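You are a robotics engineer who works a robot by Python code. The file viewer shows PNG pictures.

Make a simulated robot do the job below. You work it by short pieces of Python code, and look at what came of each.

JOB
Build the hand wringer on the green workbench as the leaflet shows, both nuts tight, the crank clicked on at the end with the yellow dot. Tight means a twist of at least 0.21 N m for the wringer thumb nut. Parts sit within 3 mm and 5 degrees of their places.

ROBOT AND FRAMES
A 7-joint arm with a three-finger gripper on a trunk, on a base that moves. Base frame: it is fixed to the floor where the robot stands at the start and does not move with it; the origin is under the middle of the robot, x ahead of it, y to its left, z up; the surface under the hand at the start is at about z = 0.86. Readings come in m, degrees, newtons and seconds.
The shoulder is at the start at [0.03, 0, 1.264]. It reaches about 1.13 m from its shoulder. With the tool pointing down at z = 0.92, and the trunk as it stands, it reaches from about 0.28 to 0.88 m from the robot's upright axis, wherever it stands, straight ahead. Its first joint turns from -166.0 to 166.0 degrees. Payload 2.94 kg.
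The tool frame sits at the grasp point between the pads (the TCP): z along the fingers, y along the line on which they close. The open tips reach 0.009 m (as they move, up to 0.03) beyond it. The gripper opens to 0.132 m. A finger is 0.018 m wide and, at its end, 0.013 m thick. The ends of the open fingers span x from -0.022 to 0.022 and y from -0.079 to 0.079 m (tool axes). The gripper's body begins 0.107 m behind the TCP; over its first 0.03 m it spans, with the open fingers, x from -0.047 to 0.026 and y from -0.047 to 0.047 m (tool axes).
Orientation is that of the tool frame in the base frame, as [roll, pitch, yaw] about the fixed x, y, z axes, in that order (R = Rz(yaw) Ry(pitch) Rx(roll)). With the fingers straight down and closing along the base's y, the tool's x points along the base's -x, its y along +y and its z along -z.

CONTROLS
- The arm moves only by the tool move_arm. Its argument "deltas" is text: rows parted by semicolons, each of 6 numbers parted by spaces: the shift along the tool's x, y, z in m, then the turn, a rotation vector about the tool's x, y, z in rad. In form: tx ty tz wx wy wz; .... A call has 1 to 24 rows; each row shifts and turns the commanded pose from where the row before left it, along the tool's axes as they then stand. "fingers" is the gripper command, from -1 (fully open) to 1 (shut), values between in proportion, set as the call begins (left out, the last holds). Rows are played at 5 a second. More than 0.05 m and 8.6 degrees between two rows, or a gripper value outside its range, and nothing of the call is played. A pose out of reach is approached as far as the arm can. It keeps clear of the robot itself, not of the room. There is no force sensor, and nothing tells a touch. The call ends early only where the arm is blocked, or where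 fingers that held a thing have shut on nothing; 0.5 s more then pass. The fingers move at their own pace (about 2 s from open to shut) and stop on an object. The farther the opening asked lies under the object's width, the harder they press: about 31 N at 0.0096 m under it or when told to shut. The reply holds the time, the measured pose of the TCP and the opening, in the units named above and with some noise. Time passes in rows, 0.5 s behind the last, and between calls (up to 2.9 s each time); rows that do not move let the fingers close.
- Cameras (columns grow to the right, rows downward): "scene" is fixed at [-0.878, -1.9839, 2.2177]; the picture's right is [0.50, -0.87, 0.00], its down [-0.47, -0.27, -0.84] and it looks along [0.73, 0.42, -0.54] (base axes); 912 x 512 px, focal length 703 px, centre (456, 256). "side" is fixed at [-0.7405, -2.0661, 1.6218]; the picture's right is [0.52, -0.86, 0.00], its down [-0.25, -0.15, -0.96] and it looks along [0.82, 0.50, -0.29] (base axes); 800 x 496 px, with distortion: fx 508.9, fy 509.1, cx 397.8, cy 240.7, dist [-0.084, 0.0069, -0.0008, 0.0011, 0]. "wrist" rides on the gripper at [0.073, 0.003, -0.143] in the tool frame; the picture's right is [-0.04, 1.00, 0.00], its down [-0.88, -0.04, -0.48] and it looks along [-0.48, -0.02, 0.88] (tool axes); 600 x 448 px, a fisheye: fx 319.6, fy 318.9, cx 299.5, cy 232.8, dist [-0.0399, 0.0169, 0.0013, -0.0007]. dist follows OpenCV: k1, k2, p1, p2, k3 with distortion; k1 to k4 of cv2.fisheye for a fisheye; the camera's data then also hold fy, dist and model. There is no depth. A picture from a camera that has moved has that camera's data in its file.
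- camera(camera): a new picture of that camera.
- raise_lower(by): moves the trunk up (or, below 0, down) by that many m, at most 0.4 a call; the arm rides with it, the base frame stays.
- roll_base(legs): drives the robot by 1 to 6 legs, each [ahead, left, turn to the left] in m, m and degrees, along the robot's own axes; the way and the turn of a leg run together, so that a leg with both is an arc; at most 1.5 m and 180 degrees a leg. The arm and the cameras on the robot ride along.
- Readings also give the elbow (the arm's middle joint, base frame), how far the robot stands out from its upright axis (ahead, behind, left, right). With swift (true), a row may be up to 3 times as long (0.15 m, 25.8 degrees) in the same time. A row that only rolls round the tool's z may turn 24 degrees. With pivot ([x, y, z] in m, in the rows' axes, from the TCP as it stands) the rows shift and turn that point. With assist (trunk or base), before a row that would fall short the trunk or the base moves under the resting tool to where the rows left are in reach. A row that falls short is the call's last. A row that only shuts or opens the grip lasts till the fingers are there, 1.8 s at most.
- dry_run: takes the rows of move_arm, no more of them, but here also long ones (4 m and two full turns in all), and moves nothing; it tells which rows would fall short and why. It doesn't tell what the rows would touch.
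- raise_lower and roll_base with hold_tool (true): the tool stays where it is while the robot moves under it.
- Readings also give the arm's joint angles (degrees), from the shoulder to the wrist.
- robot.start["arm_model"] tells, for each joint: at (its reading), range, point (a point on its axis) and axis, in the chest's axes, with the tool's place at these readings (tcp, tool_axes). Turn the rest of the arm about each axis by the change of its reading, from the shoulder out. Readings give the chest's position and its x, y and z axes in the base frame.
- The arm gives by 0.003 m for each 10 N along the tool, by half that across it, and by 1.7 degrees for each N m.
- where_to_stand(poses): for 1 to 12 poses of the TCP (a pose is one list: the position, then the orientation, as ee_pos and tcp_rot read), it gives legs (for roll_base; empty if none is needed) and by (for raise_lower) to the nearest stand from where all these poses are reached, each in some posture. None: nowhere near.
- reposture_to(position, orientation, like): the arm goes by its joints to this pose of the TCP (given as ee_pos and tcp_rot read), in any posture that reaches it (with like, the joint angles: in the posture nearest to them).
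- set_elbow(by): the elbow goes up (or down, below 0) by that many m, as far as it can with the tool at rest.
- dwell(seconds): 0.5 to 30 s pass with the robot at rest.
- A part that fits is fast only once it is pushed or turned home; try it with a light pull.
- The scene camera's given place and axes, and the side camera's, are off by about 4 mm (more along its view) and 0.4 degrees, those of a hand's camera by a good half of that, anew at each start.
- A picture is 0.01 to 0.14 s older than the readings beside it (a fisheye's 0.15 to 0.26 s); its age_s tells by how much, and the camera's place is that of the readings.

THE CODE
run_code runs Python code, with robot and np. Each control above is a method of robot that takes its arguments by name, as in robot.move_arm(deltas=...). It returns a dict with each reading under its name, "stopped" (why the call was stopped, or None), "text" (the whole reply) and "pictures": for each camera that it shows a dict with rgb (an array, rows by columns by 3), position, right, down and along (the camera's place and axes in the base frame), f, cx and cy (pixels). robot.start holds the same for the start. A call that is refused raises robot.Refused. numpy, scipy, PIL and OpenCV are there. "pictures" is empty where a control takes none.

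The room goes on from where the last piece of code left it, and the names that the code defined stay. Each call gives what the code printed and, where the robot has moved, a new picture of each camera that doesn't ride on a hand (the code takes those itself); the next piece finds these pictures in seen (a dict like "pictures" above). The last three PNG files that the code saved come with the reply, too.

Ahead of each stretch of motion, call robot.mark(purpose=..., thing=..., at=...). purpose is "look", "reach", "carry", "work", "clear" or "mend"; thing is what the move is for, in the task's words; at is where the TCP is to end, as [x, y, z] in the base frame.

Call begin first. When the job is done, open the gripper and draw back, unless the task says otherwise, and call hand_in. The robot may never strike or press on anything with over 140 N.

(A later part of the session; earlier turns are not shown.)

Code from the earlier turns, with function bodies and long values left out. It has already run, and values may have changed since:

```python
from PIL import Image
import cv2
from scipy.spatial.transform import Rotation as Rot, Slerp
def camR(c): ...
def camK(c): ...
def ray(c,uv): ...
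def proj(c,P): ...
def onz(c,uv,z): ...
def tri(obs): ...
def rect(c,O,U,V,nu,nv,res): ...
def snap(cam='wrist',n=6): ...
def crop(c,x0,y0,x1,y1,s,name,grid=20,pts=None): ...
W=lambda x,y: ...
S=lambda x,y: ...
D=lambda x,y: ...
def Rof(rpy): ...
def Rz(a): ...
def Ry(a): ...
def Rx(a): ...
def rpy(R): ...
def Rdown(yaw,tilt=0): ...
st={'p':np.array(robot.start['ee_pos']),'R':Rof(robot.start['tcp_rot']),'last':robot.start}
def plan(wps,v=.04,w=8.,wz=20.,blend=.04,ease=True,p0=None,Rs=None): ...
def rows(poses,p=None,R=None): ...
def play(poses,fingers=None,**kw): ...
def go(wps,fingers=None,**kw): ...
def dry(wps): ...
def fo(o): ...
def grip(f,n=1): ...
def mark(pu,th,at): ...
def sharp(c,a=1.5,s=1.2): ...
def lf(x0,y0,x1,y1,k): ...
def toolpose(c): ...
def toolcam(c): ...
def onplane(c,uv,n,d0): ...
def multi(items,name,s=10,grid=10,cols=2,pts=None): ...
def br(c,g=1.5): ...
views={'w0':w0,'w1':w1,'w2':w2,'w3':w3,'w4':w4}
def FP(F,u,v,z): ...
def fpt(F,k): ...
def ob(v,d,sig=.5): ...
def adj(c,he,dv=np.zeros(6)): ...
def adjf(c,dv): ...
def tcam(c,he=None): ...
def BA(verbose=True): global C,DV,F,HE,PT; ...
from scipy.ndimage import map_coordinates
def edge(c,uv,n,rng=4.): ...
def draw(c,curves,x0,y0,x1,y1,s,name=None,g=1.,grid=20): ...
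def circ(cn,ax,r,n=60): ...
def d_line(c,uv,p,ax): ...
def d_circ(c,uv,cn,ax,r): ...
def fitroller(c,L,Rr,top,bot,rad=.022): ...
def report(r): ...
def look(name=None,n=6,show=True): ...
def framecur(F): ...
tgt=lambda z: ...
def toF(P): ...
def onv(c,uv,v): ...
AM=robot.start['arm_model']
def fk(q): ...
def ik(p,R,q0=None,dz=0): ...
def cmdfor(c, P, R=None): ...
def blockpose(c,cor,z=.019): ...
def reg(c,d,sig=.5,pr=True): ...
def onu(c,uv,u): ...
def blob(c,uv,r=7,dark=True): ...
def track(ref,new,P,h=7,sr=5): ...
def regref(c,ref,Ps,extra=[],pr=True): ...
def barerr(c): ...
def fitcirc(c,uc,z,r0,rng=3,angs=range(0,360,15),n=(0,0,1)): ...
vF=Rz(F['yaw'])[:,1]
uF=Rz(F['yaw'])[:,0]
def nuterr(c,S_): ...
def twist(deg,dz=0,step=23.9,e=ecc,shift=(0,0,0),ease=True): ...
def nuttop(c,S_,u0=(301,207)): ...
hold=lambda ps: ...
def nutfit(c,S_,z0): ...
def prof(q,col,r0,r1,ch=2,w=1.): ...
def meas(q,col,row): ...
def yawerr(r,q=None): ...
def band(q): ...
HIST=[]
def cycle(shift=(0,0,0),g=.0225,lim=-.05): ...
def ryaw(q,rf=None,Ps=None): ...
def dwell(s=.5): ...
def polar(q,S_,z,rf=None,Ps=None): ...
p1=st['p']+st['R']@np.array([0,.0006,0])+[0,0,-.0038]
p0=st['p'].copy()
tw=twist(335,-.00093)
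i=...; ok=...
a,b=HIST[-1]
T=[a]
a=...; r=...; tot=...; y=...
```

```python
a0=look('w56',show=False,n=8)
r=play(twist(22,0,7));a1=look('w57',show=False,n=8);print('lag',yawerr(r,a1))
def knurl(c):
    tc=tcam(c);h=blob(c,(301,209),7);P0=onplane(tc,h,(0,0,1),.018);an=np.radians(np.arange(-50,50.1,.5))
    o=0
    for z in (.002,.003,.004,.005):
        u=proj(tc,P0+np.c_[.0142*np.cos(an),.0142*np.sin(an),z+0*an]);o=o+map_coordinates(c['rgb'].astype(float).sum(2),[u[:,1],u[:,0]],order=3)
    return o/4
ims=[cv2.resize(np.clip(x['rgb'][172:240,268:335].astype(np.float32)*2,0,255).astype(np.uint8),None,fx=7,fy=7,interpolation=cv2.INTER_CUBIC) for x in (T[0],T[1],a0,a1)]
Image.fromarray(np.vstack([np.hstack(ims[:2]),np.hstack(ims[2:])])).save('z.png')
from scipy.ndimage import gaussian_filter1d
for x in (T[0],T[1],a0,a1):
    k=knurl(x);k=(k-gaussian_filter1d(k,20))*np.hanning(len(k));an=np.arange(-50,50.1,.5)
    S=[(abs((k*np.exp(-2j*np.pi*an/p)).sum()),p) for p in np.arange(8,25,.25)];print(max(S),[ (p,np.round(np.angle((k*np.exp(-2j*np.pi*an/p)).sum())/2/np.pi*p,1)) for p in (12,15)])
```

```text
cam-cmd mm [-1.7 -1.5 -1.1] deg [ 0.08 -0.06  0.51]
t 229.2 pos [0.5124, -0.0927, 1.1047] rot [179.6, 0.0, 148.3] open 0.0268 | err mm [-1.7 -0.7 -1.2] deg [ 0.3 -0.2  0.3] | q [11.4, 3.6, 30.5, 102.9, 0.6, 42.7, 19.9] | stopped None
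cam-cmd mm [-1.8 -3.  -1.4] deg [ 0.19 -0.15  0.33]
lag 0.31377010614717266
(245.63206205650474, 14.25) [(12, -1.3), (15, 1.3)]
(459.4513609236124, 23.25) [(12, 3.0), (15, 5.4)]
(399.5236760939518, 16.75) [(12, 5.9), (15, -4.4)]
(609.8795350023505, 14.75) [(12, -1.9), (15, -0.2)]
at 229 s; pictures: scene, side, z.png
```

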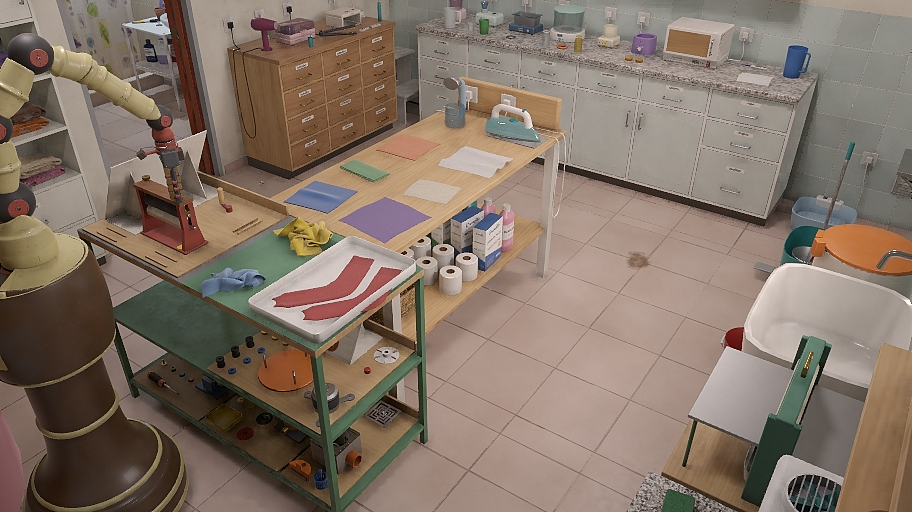

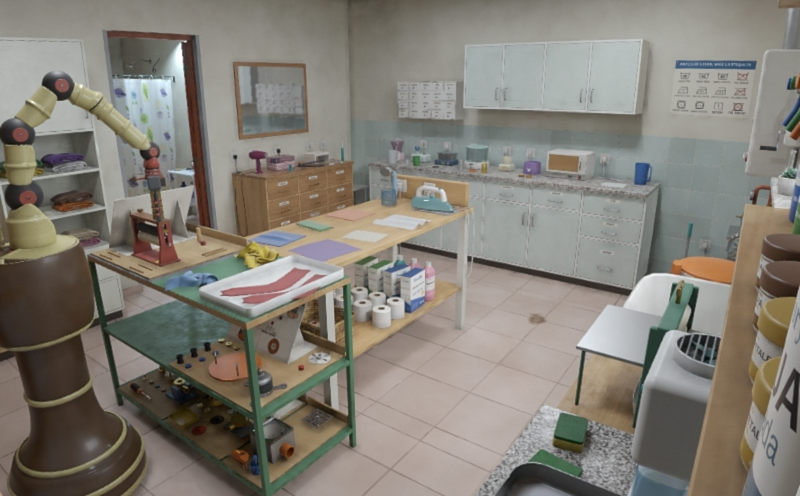

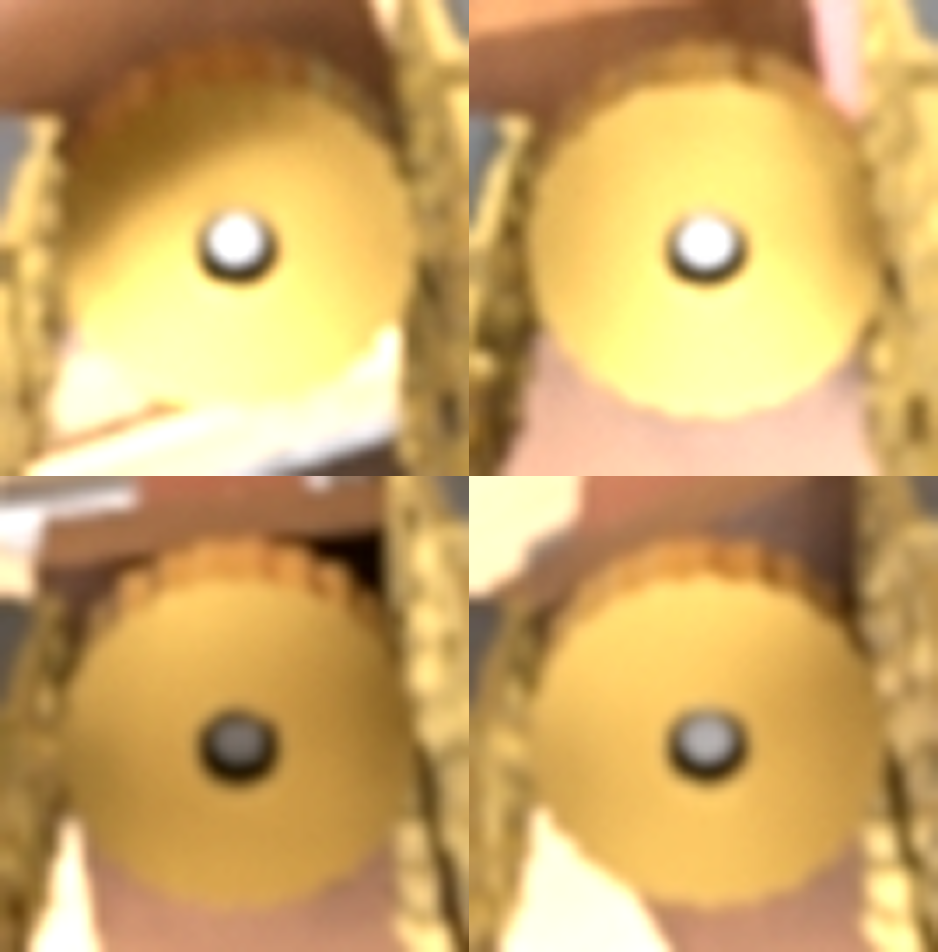

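```python
def sil(c,a0_=125,a1_=235):
    tc=tcam(c);an=np.arange(a0_,a1_,1.);x,f=fitcirc(tc,(301.5,209.5),.018,.0143,2.5,angs=list(range(-45,46,5))+list(range(130,231,5)))
    P0=np.array([x[0],x[1],.018]);im=c['rgb'].astype(float)
    g=lambda r:np.stack([map_coordinates(im[...,k],proj(tc,P0+np.c_[r*np.cos(np.radians(an)),r*np.sin(np.radians(an)),0*an]).T[::-1],order=3) for k in range(3)],1)
    I=gaussian_filter1d(g(x[2]-.0018),8,axis=0);O=gaussian_filter1d(g(x[2]+.0018),8,axis=0)
    s=sum((((g(x[2]+d)-O)*(I-O)).sum(1)/((I-O)**2).sum(1)) for d in np.arange(-.0012,.00121,.0002))*.2
    s=(s-gaussian_filter1d(s,8))*np.hanning(len(s))**.5
    S=max((abs((s*np.exp(-2j*np.pi*an/p)).sum()),p) for p in np.arange(8,25,.25));z=(s*np.exp(-2j*np.pi*(an-180)/15)).sum()
    print(np.round(x*1e3,2),'best',np.round(S,2),'amp15 %.2f phase %.1f'%(abs(z),-np.angle(z)/2/np.pi*15))
for x in (T[0],T[1],a0,a1): sil(x)
crop(a1,0,0,600,448,2.5,'w.png',50)
```

```text
[-0.74  0.83 14.56] best [13.19 22.  ] amp15 1.11 phase -1.2
[-0.36  0.63 14.19] best [ 4.41 15.75] amp15 4.14 phase -4.1
[-1.23  0.84 14.83] best [ 4.05 13.75] amp15 2.69 phase -5.0
[-1.79  0.78 14.24] best [10.69 24.75] amp15 9.01 phase 4.0
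at 229 s; pictures: w.png
```

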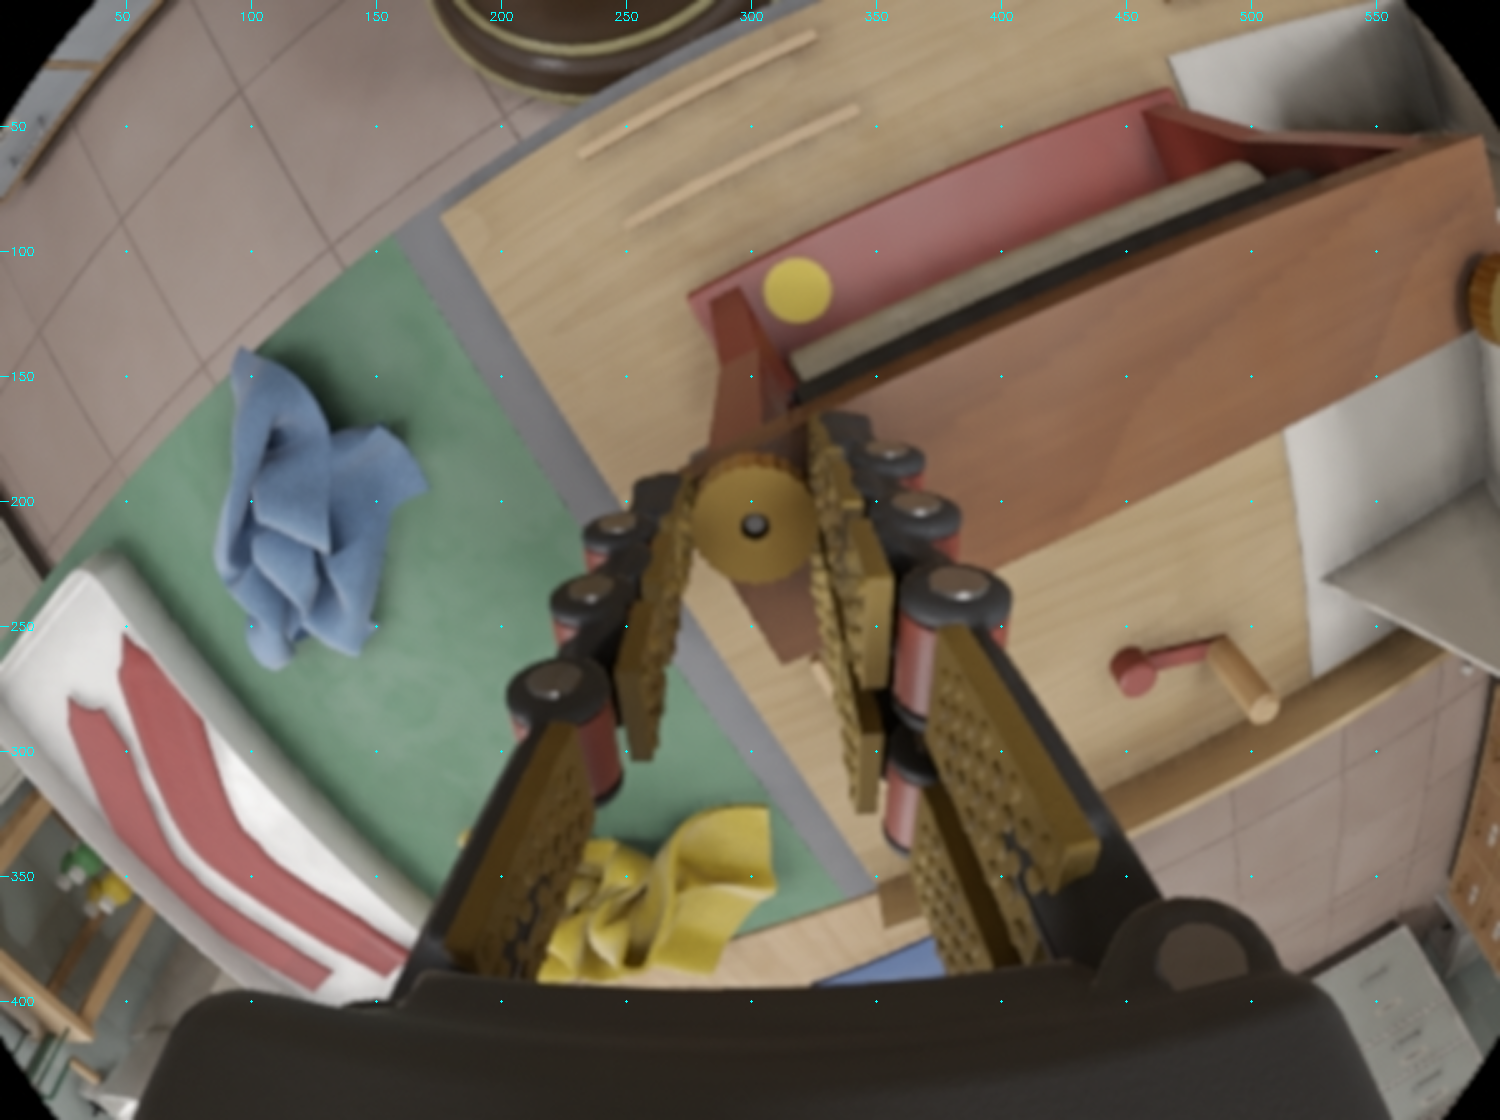

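```python
r=play(twist(7.5,0,4));a2=look('w58',show=False,n=8);print('lag',yawerr(r,a2))
for x in (a0,a1,a2):
    k=knurl(x);k=(k-gaussian_filter1d(k,20))*np.hanning(len(k));an=np.arange(-50,50.1,.5);z=(k*np.exp(-2j*np.pi*an/15)).sum();print(abs(z),np.angle(z)/2/np.pi*15)
ims=[cv2.resize(np.clip(x['rgb'][172:240,268:335].astype(np.float32)*1.6,0,255).astype(np.uint8),None,fx=9,fy=9,interpolation=cv2.INTER_CUBIC) for x in (a1,a2)]
Image.fromarray(np.vstack(ims)).save('z.png')
```

```text
t 230.3 pos [0.5118, -0.0921, 1.1048] rot [179.7, -0.1, 140.8] open 0.0268 | err mm [-2.3 -0.2 -1.1] deg [ 0.3 -0.1  0.3] | q [11.4, 3.6, 30.5, 102.9, 0.6, 42.8, 27.4] | stopped None
cam-cmd mm [-1.2 -1.7 -0.9] deg [ 0.17 -0.1   0.37]
lag 0.33519511595233187
311.12746275120884 -4.416294932006447
608.8289631938342 -0.24769806603120226
458.5741015199601 7.167695321326535
at 230 s; pictures: scene, side, z.png
```

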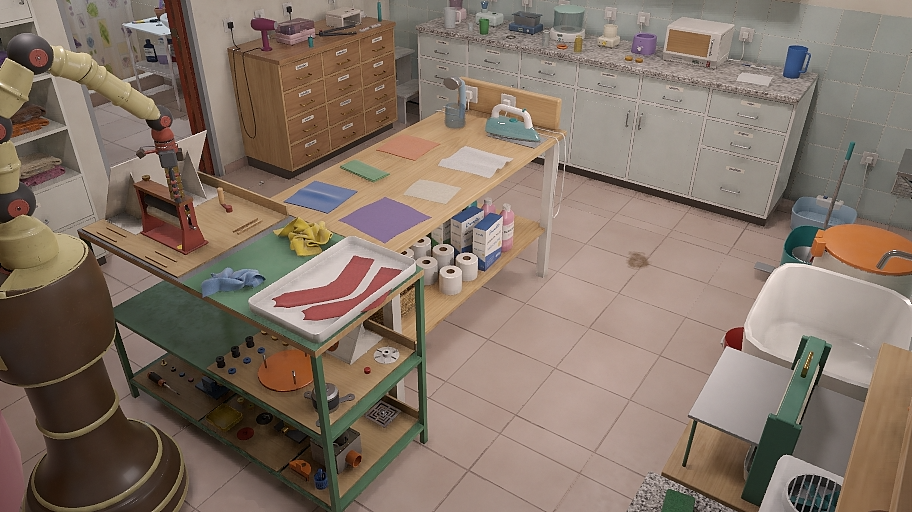

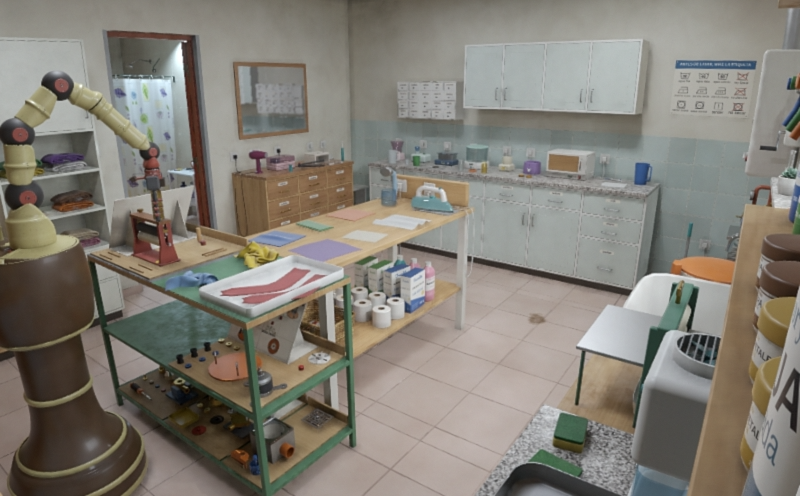

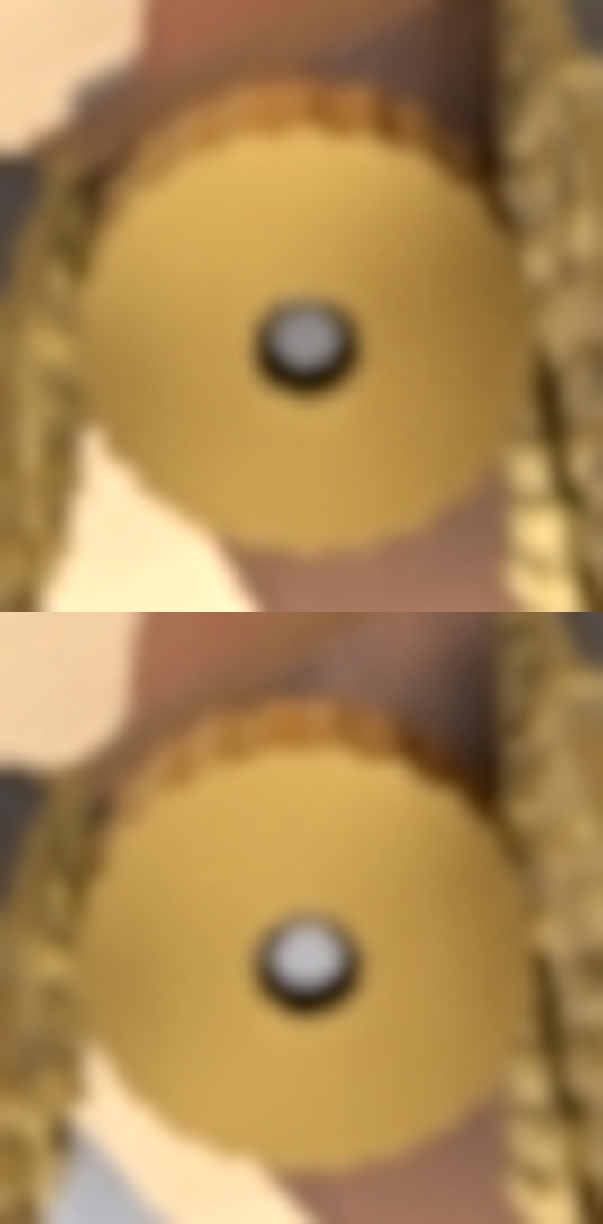

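```python
mark('clear','second thumb nut',st['p'])
r=grip(fo(.040));a3=look('w59',n=8);print('lag',yawerr(r,a3))
ref4=adj(a2,HE)
g=cv2.cvtColor(a2['rgb'].astype(np.uint8),cv2.COLOR_RGB2GRAY);m=np.zeros_like(g);cv2.circle(m,(300,225),290,255,-1);m[380:]=0;m[150:,190:450]=0;m[:15]=0
pts=cv2.goodFeaturesToTrack(g,60,.02,20,mask=m)
g3=cv2.cvtColor(a3['rgb'].astype(np.uint8),cv2.COLOR_RGB2GRAY)
p2,s_,_=cv2.calcOpticalFlowPyrLK(g,g3,pts,None,winSize=(15,15))
tc=tcam(a2);d1=ray(tc,pts[:,0].astype(float));d2=ray(tc,p2[:,0].astype(float))
rr,rs=Rot.align_vectors(d1,d2);print(len(pts),np.degrees(rr.as_rotvec()),rs)
```

```text
t 231.2 pos [0.5126, -0.0952, 1.1054] rot [179.8, -0.2, 140.2] open 0.0398 | err mm [-1.5 -3.3 -0.5] deg [ 0.3  0.  -0.3] | q [11.5, 3.7, 30.5, 102.8, 0.5, 42.9, 27.9] | stopped None
cam-cmd mm [-1.9 -3.6 -0.8] deg [ 0.19 -0.01 -0.28]
lag -0.29075940072634576
55 [ 0.2324 -0.0012  0.6133] 0.061739942499209235
at 231 s; pictures: scene, side, w.png
```

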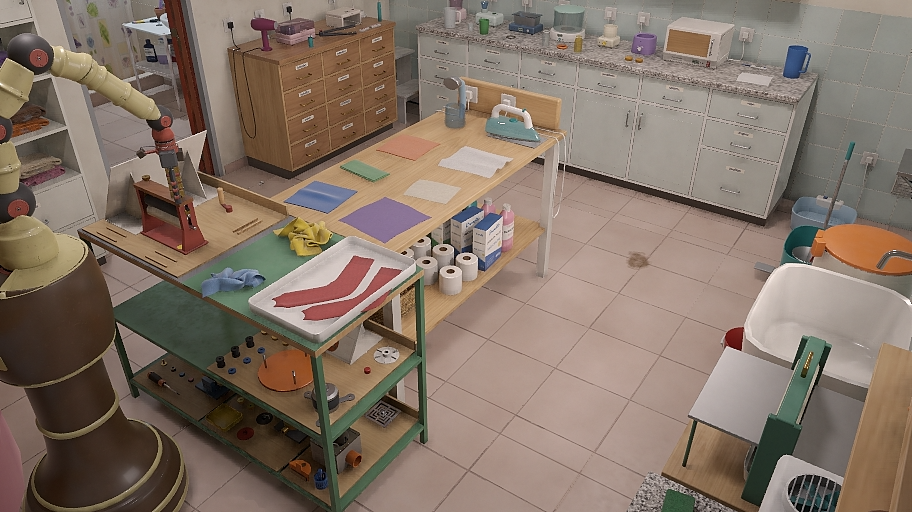

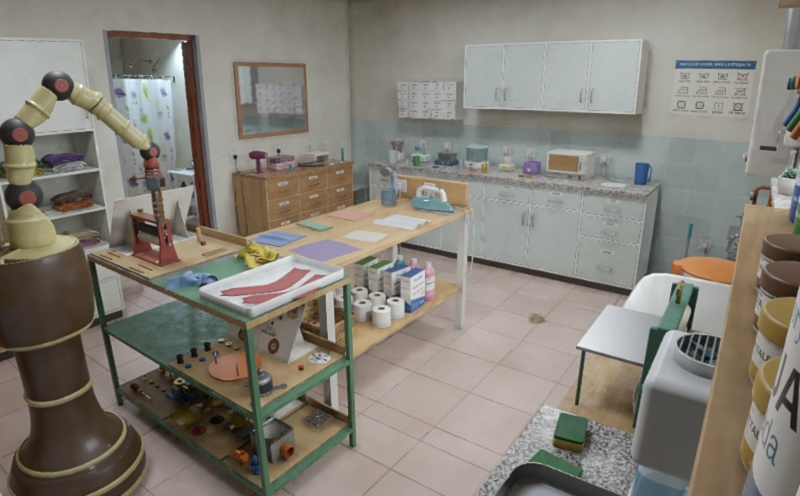

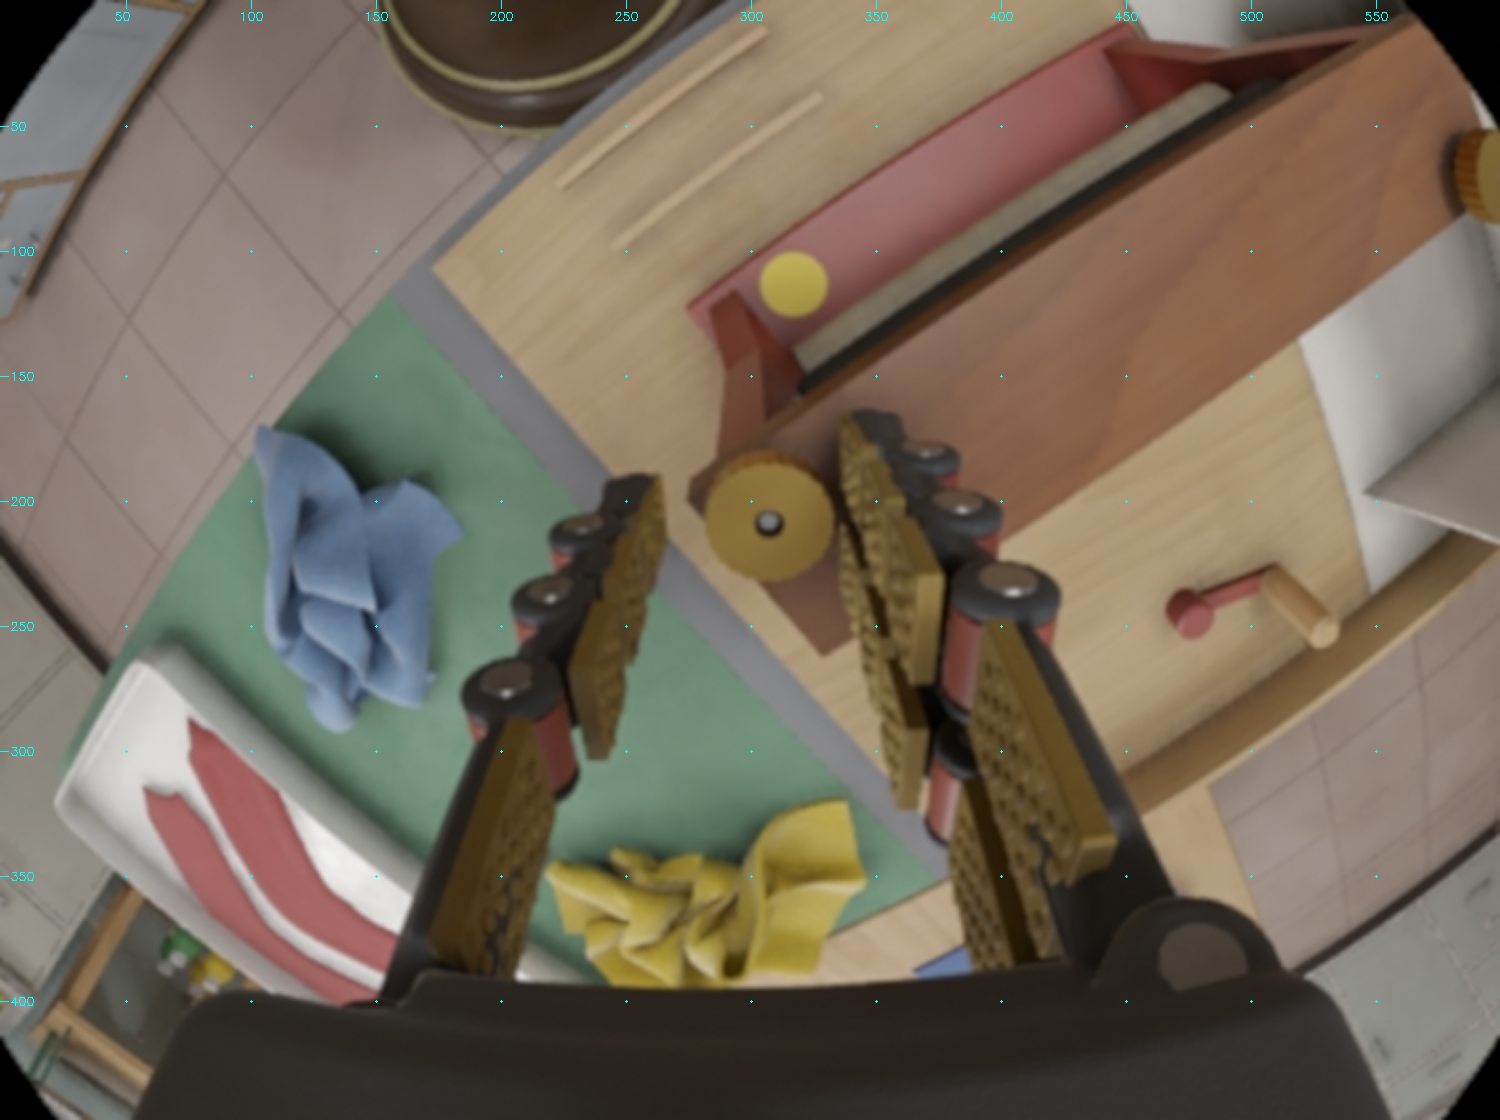

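```python
Z=np.array([0,0,1.])
def Rcr(cz,ca,t):
    t=np.radians(t);z=-cz*np.cos(t)+ca*np.sin(t);x=-ca*np.cos(t)-cz*np.sin(t);return np.c_[x,np.cross(z,x),z]
ca=PT['handle']-PT['hub'];ca[2]=0;print(np.linalg.norm(ca));ca/=np.linalg.norm(ca)
print(vF,uF,PT['hub'],PT['handle'])
AX=FP(F,0,-.1498,.9697);print(AX)
def joints(q,dz=0):
    T=np.eye(4);o=[];ch=np.array(st['last']['chest position'])+[0,0,dz];CA=np.array(st['last']['chest axes']).T
    for i in range(7):
        a=np.array(AM['axis'][i]);a=a/np.linalg.norm(a);p_=np.array(AM['point'][i]);R=Rot.from_rotvec(a*np.radians(q[i]-AM['at'][i])).as_matrix()
        o.append(ch+CA@(T[:3,:3]@p_+T[:3,3]));M=np.eye(4);M[:3,:3]=R;M[:3,3]=p_-R@p_;T=T@M
    return np.array(o)
for t in (0,15,30,45):
    R1=Rcr(Z,ca,t);R2=Rcr(-vF,-Z,t)
    p1=PT['hub']-[0,0,.008]-R1[:,2]*.019
    q1,e1=ik(p1,R1,[10,30,30,80,0,40,-80]);print(t,'pick',q1,e1)
    for d in (.05,-.01):
        p2=AX-vF*d-R2[:,2]*.019
        q2,e2=ik(p2,R2,[45,30,30,80,70,100,60]);print('   place',d,q2,e2,np.round(joints(q2)[5],2))
multi([(views['w54'],420,110,600,260),(views['w56'],0,50,180,220),(views['w59'],60,150,240,320),(views['w51'],420,40,600,200)],'z.png',4,10)
```

```text
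0.06500484904077489
[0.0804 0.9968 0.    ] [ 0.9968 -0.0804 -0.    ] [0.7987 0.0009 0.8921] [0.8232 0.0611 0.9434]
[ 0.5291 -0.1293  0.9697]
0 pick [ -0.  59.  18.  52.  -0.  52. -68.] 0.0
   place 0.05 [ 45.  63.  31.  56.  54. 108.  24.] 0.0 [ 0.5  -0.47  0.97]
   place -0.01 [ 40.  59.  35.  62.  57. 104.  21.] 0.0 [ 0.5  -0.4   0.96]
15 pick [  5.  54.  22.  56.  20.  45. -87.] 0.0
   place 0.05 [44. 53. 33. 63. 49. 96. 24.] 0.0 [ 0.5  -0.46  1.04]
   place -0.01 [40. 48. 37. 68. 52. 91. 22.] 0.0 [ 0.5  -0.4   1.04]
30 pick [  10.   53.   28.   54.   42.   47. -108.] 0.0
   place 0.05 [42. 42. 35. 70. 44. 82. 26.] 0.0 [ 0.5  -0.43  1.12]
   place -0.01 [37. 38. 38. 75. 48. 78. 25.] 0.0 [ 0.51 -0.36  1.11]
45 pick [  15.   55.   32.   51.   60.   54. -125.] 0.0
   place 0.05 [38. 33. 37. 76. 39. 68. 30.] 0.0 [ 0.51 -0.38  1.17]
   place -0.01 [33. 29. 39. 81. 43. 64. 30.] 0.0 [ 0.52 -0.32  1.17]
at 231 s; pictures: z.png
```

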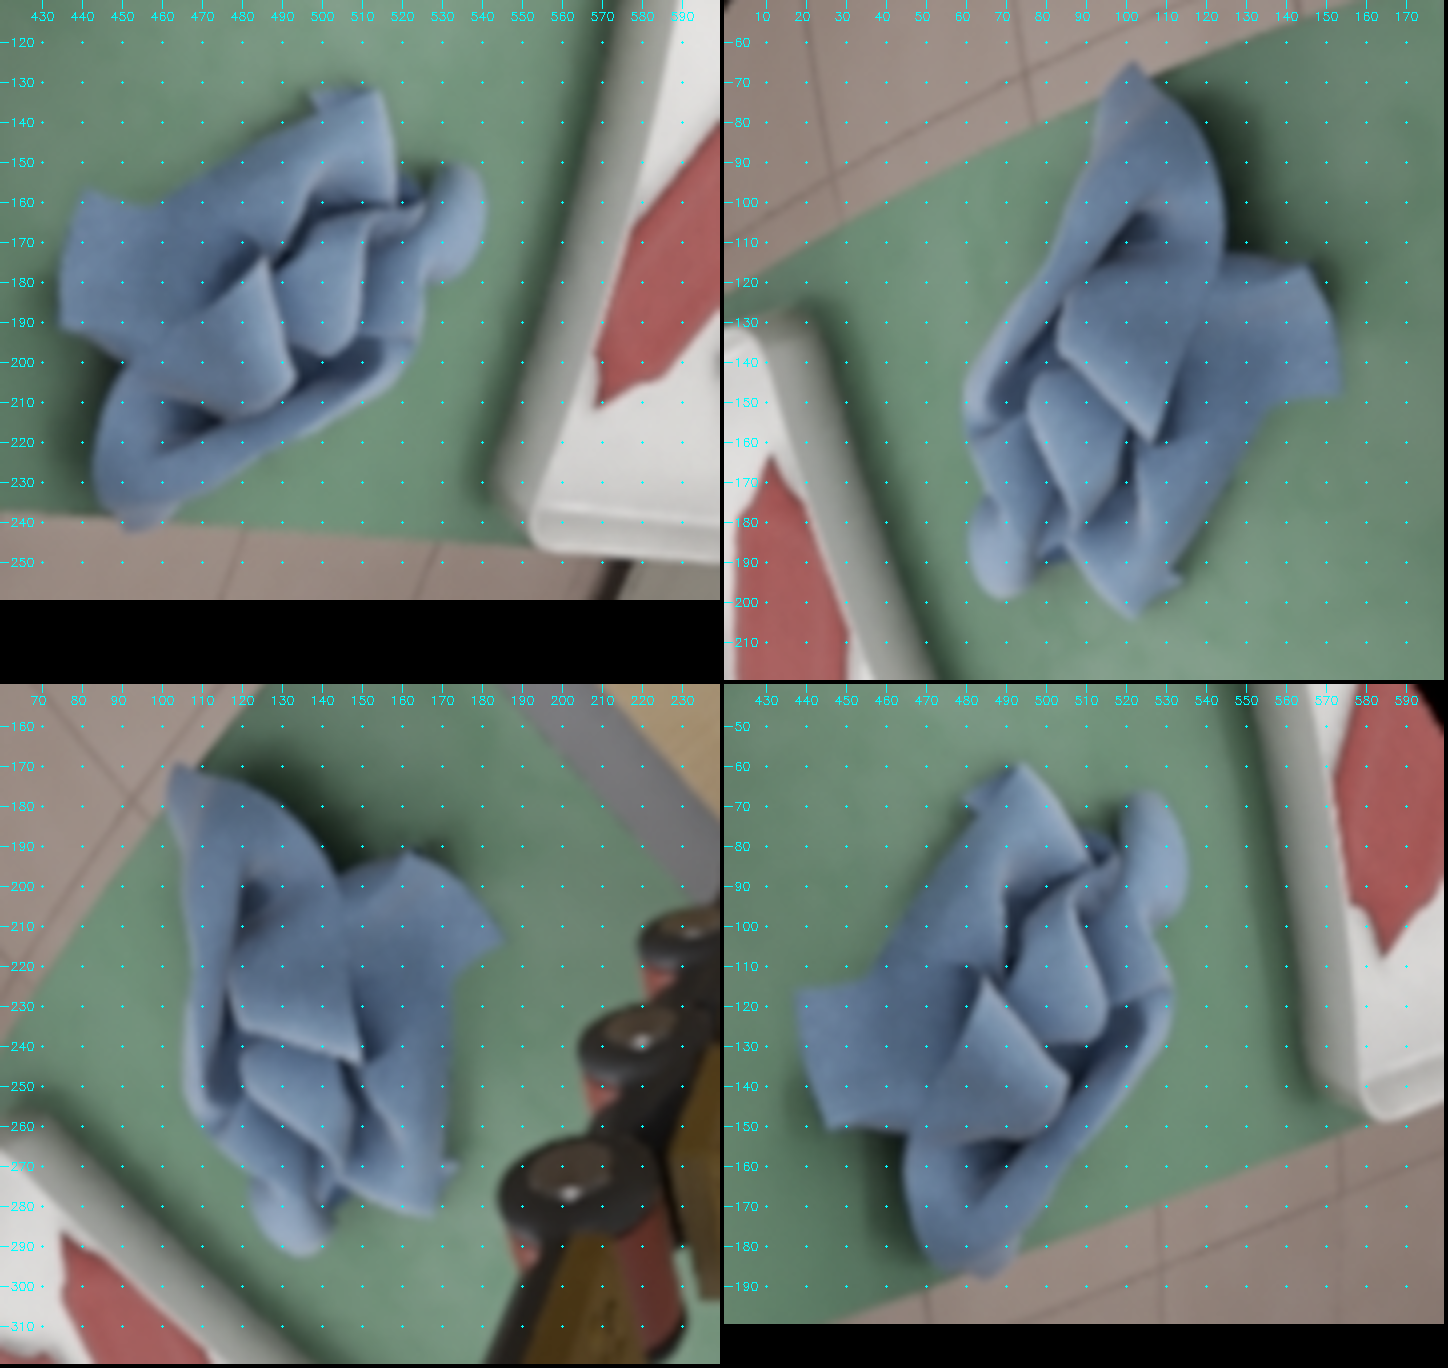

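```python
A_,B_,C_,D_=[adj(views[k],HE) for k in ('w54','w56','w59','w51')]
for n,o in dict(peak=[(485,174),(107,159),(149,243),(485,113)],tip=[(513,132),(102,204),(168,282),(494,59)],p2=[(493,205),(83,135),(119,235),(505,139)],p3=[(452,242),(102,65),(104,170),(484,188)]).items():
    print(n,tri(list(zip((A_,B_,C_,D_),o))))
print('tray',tri([(A_,(553,244)),(B_,(7,135)),(D_,(582,148))]))
sd=adjf(snap('side',8),DV['d']);sc=adjf(snap('scene',8),DV['s'])
J=joints(st['last']['joint angles']);print(J)
cur=[circ(J[5],sc['along'],.05),circ(J[6],Z,.05),circ(J[4],sc['along'],.05)]
draw(sc,cur,0,20,260,260,5,'z0.png')
multi([(views['w51'],55,0,155,50),(views['w57'],430,245,530,295),(views['w59'],450,215,550,265),(sc,190,175,290,225)],'z.png',7,10)
```

```text
peak (array([ 0.4713, -0.3428,  0.8941]), [array([ 0.2, -2. ]), array([-0.8, -0. ]), array([ 0.1, -0.2]), array([0. , 1.7])])
tip (array([ 0.5332, -0.3948,  0.8767]), [array([-0. , -2.4]), array([-0.1,  0.3]), array([-1. , -0.1]), array([0.1, 1.8])])
p2 (array([ 0.4291, -0.3607,  0.9039]), [array([ 0.2, -1.7]), array([-0.2,  0.8]), array([-0.2, -0.9]), array([0.6, 1.6])])
p3 (array([ 0.3453, -0.3283,  0.8605]), [array([ 0.1, -1.5]), array([-0. ,  0.9]), array([-0.6, -0.8]), array([0.4, 1.3])])
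tray (array([ 0.3682, -0.5074,  0.9157]), [array([ 0.4, -2.5]), array([-1.7, -0. ]), array([-0.9,  1.8])])
[[ 0.0307 -0.0019  1.087 ]
 [ 0.0309 -0.0022  1.265 ]
 [ 0.0452 -0.0056  1.4881]
 [ 0.2022 -0.0377  1.6494]
 [ 0.3202 -0.0617  1.581 ]
 [ 0.5076 -0.0995  1.3754]
 [ 0.5077 -0.099   1.3054]]
at 231 s; pictures: z0.png, z.png
```

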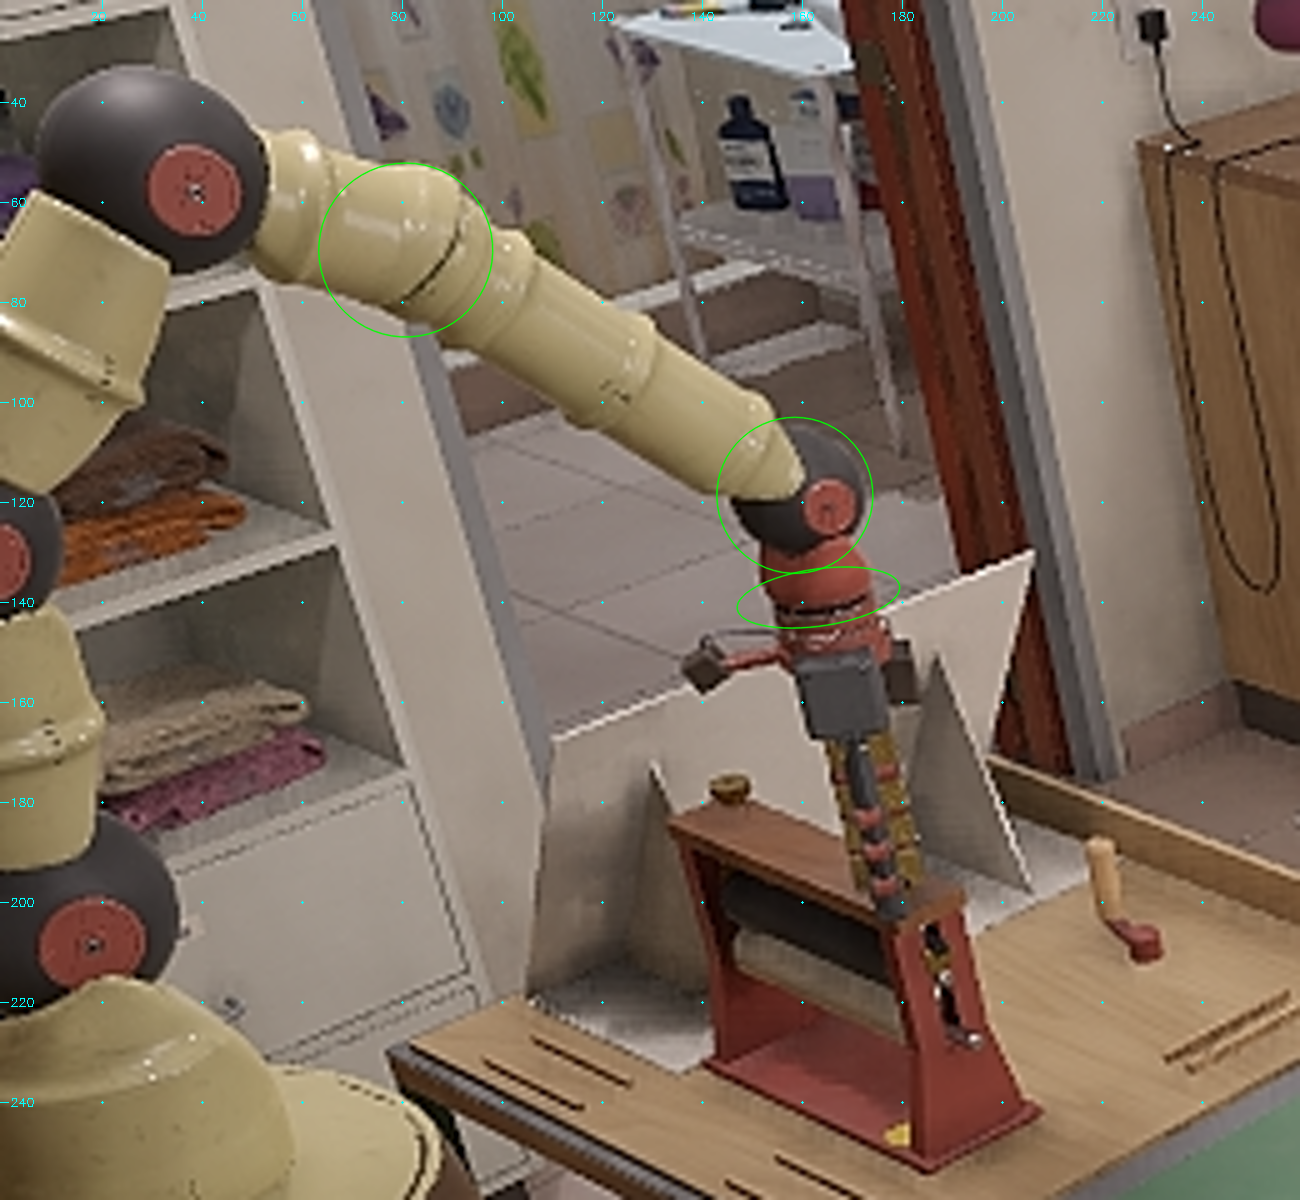

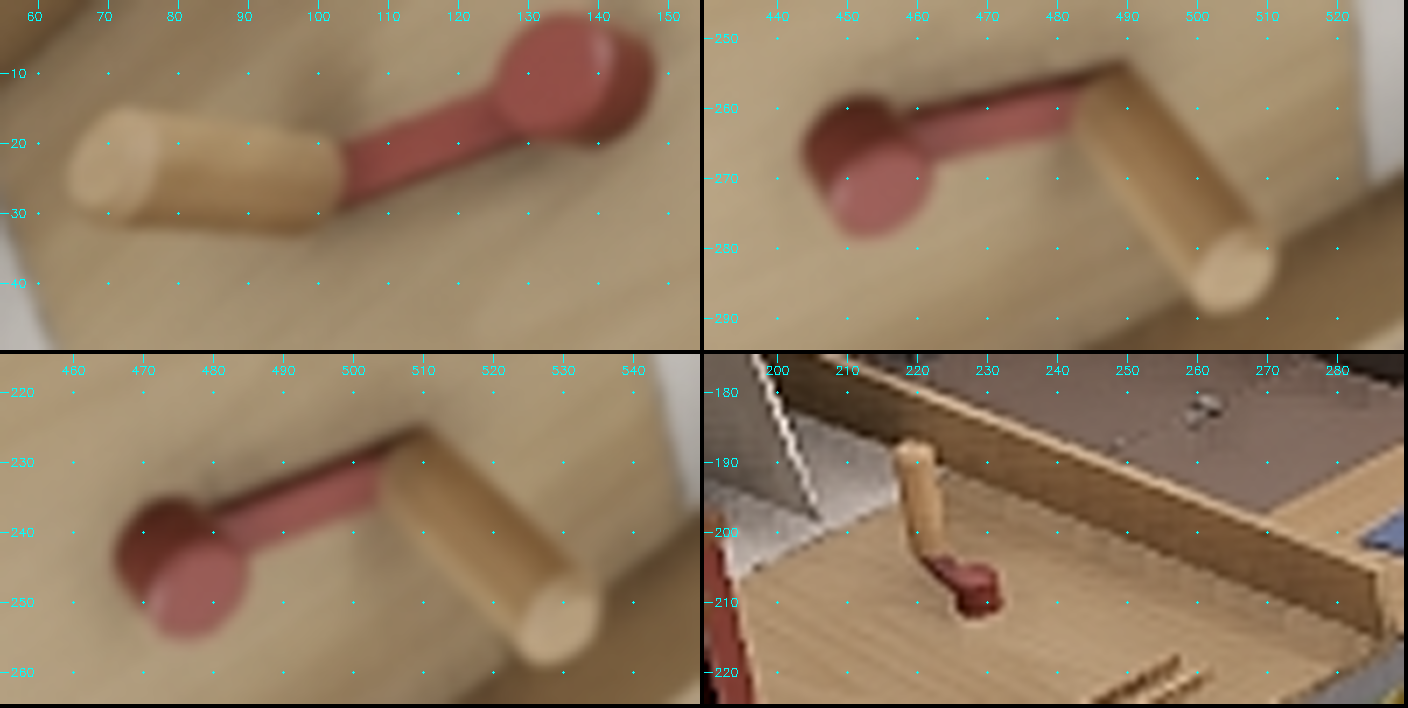

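```python
L=[]
for k,v in views.items():
    if not k.startswith('w'): continue
    try: q=adj(v,HE,DV[k]) if k in DV else adj(v,HE)
    except Exception as e: continue
    u=proj(q,np.array([PT['hub'],PT['handle']]))
    if (u[:,0]>20).all() and (u[:,0]<580).all() and (u[:,1]>12).all() and (u[:,1]<380).all():
        L.append(k);print(k,k in DV,np.round(u.ravel()),np.round(q['position']-PT['hub'],2))
```

```text
w0 True [209. 298. 234. 324.] [-0.42  0.21  0.49]
w1 True [404. 180. 432. 187.] [-0.14  0.47  0.29]
w4 True [493. 132. 529. 100.] [-0.34  0.1   0.38]
w5 True [475. 137. 515.  98.] [-0.27  0.09  0.34]
w9 True [507. 145. 549. 106.] [-0.25  0.09  0.34]
w13 True [236. 313. 274. 346.] [-0.32  0.14  0.36]
w23 True [382. 309. 427. 338.] [-0.34 -0.08  0.35]
w29 True [116. 270. 103. 356.] [-0.18 -0.12  0.2 ]
w31 True [105. 160.  85. 219.] [-0.26 -0.05  0.36]
w34 True [166. 274. 147. 367.] [-0.13 -0.12  0.21]
w41 True [230. 245. 152. 328.] [ 0.02 -0.12  0.19]
w40 True [ 99. 174.  80. 237.] [-0.27 -0.06  0.34]
w56 False [397. 311. 442. 335.] [-0.36 -0.08  0.35]
w57 False [459. 269. 510. 279.] [-0.35 -0.06  0.35]
w58 False [475. 250. 527. 255.] [-0.34 -0.05  0.36]
w59 False [478. 248. 530. 252.] [-0.34 -0.05  0.36]
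at 231 s; pictures: none, as the robot has not moved
```

```python
multi([(views['w29'],65,250,165,380),(views['w34'],110,250,210,380),(views['w41'],130,220,260,350),(views['w5'],450,70,550,170),(views['w40'],50,150,150,260),(views['w1'],370,150,470,220)],'z.png',5,10,cols=3)
```

```text
at 231 s; pictures: z.png
```

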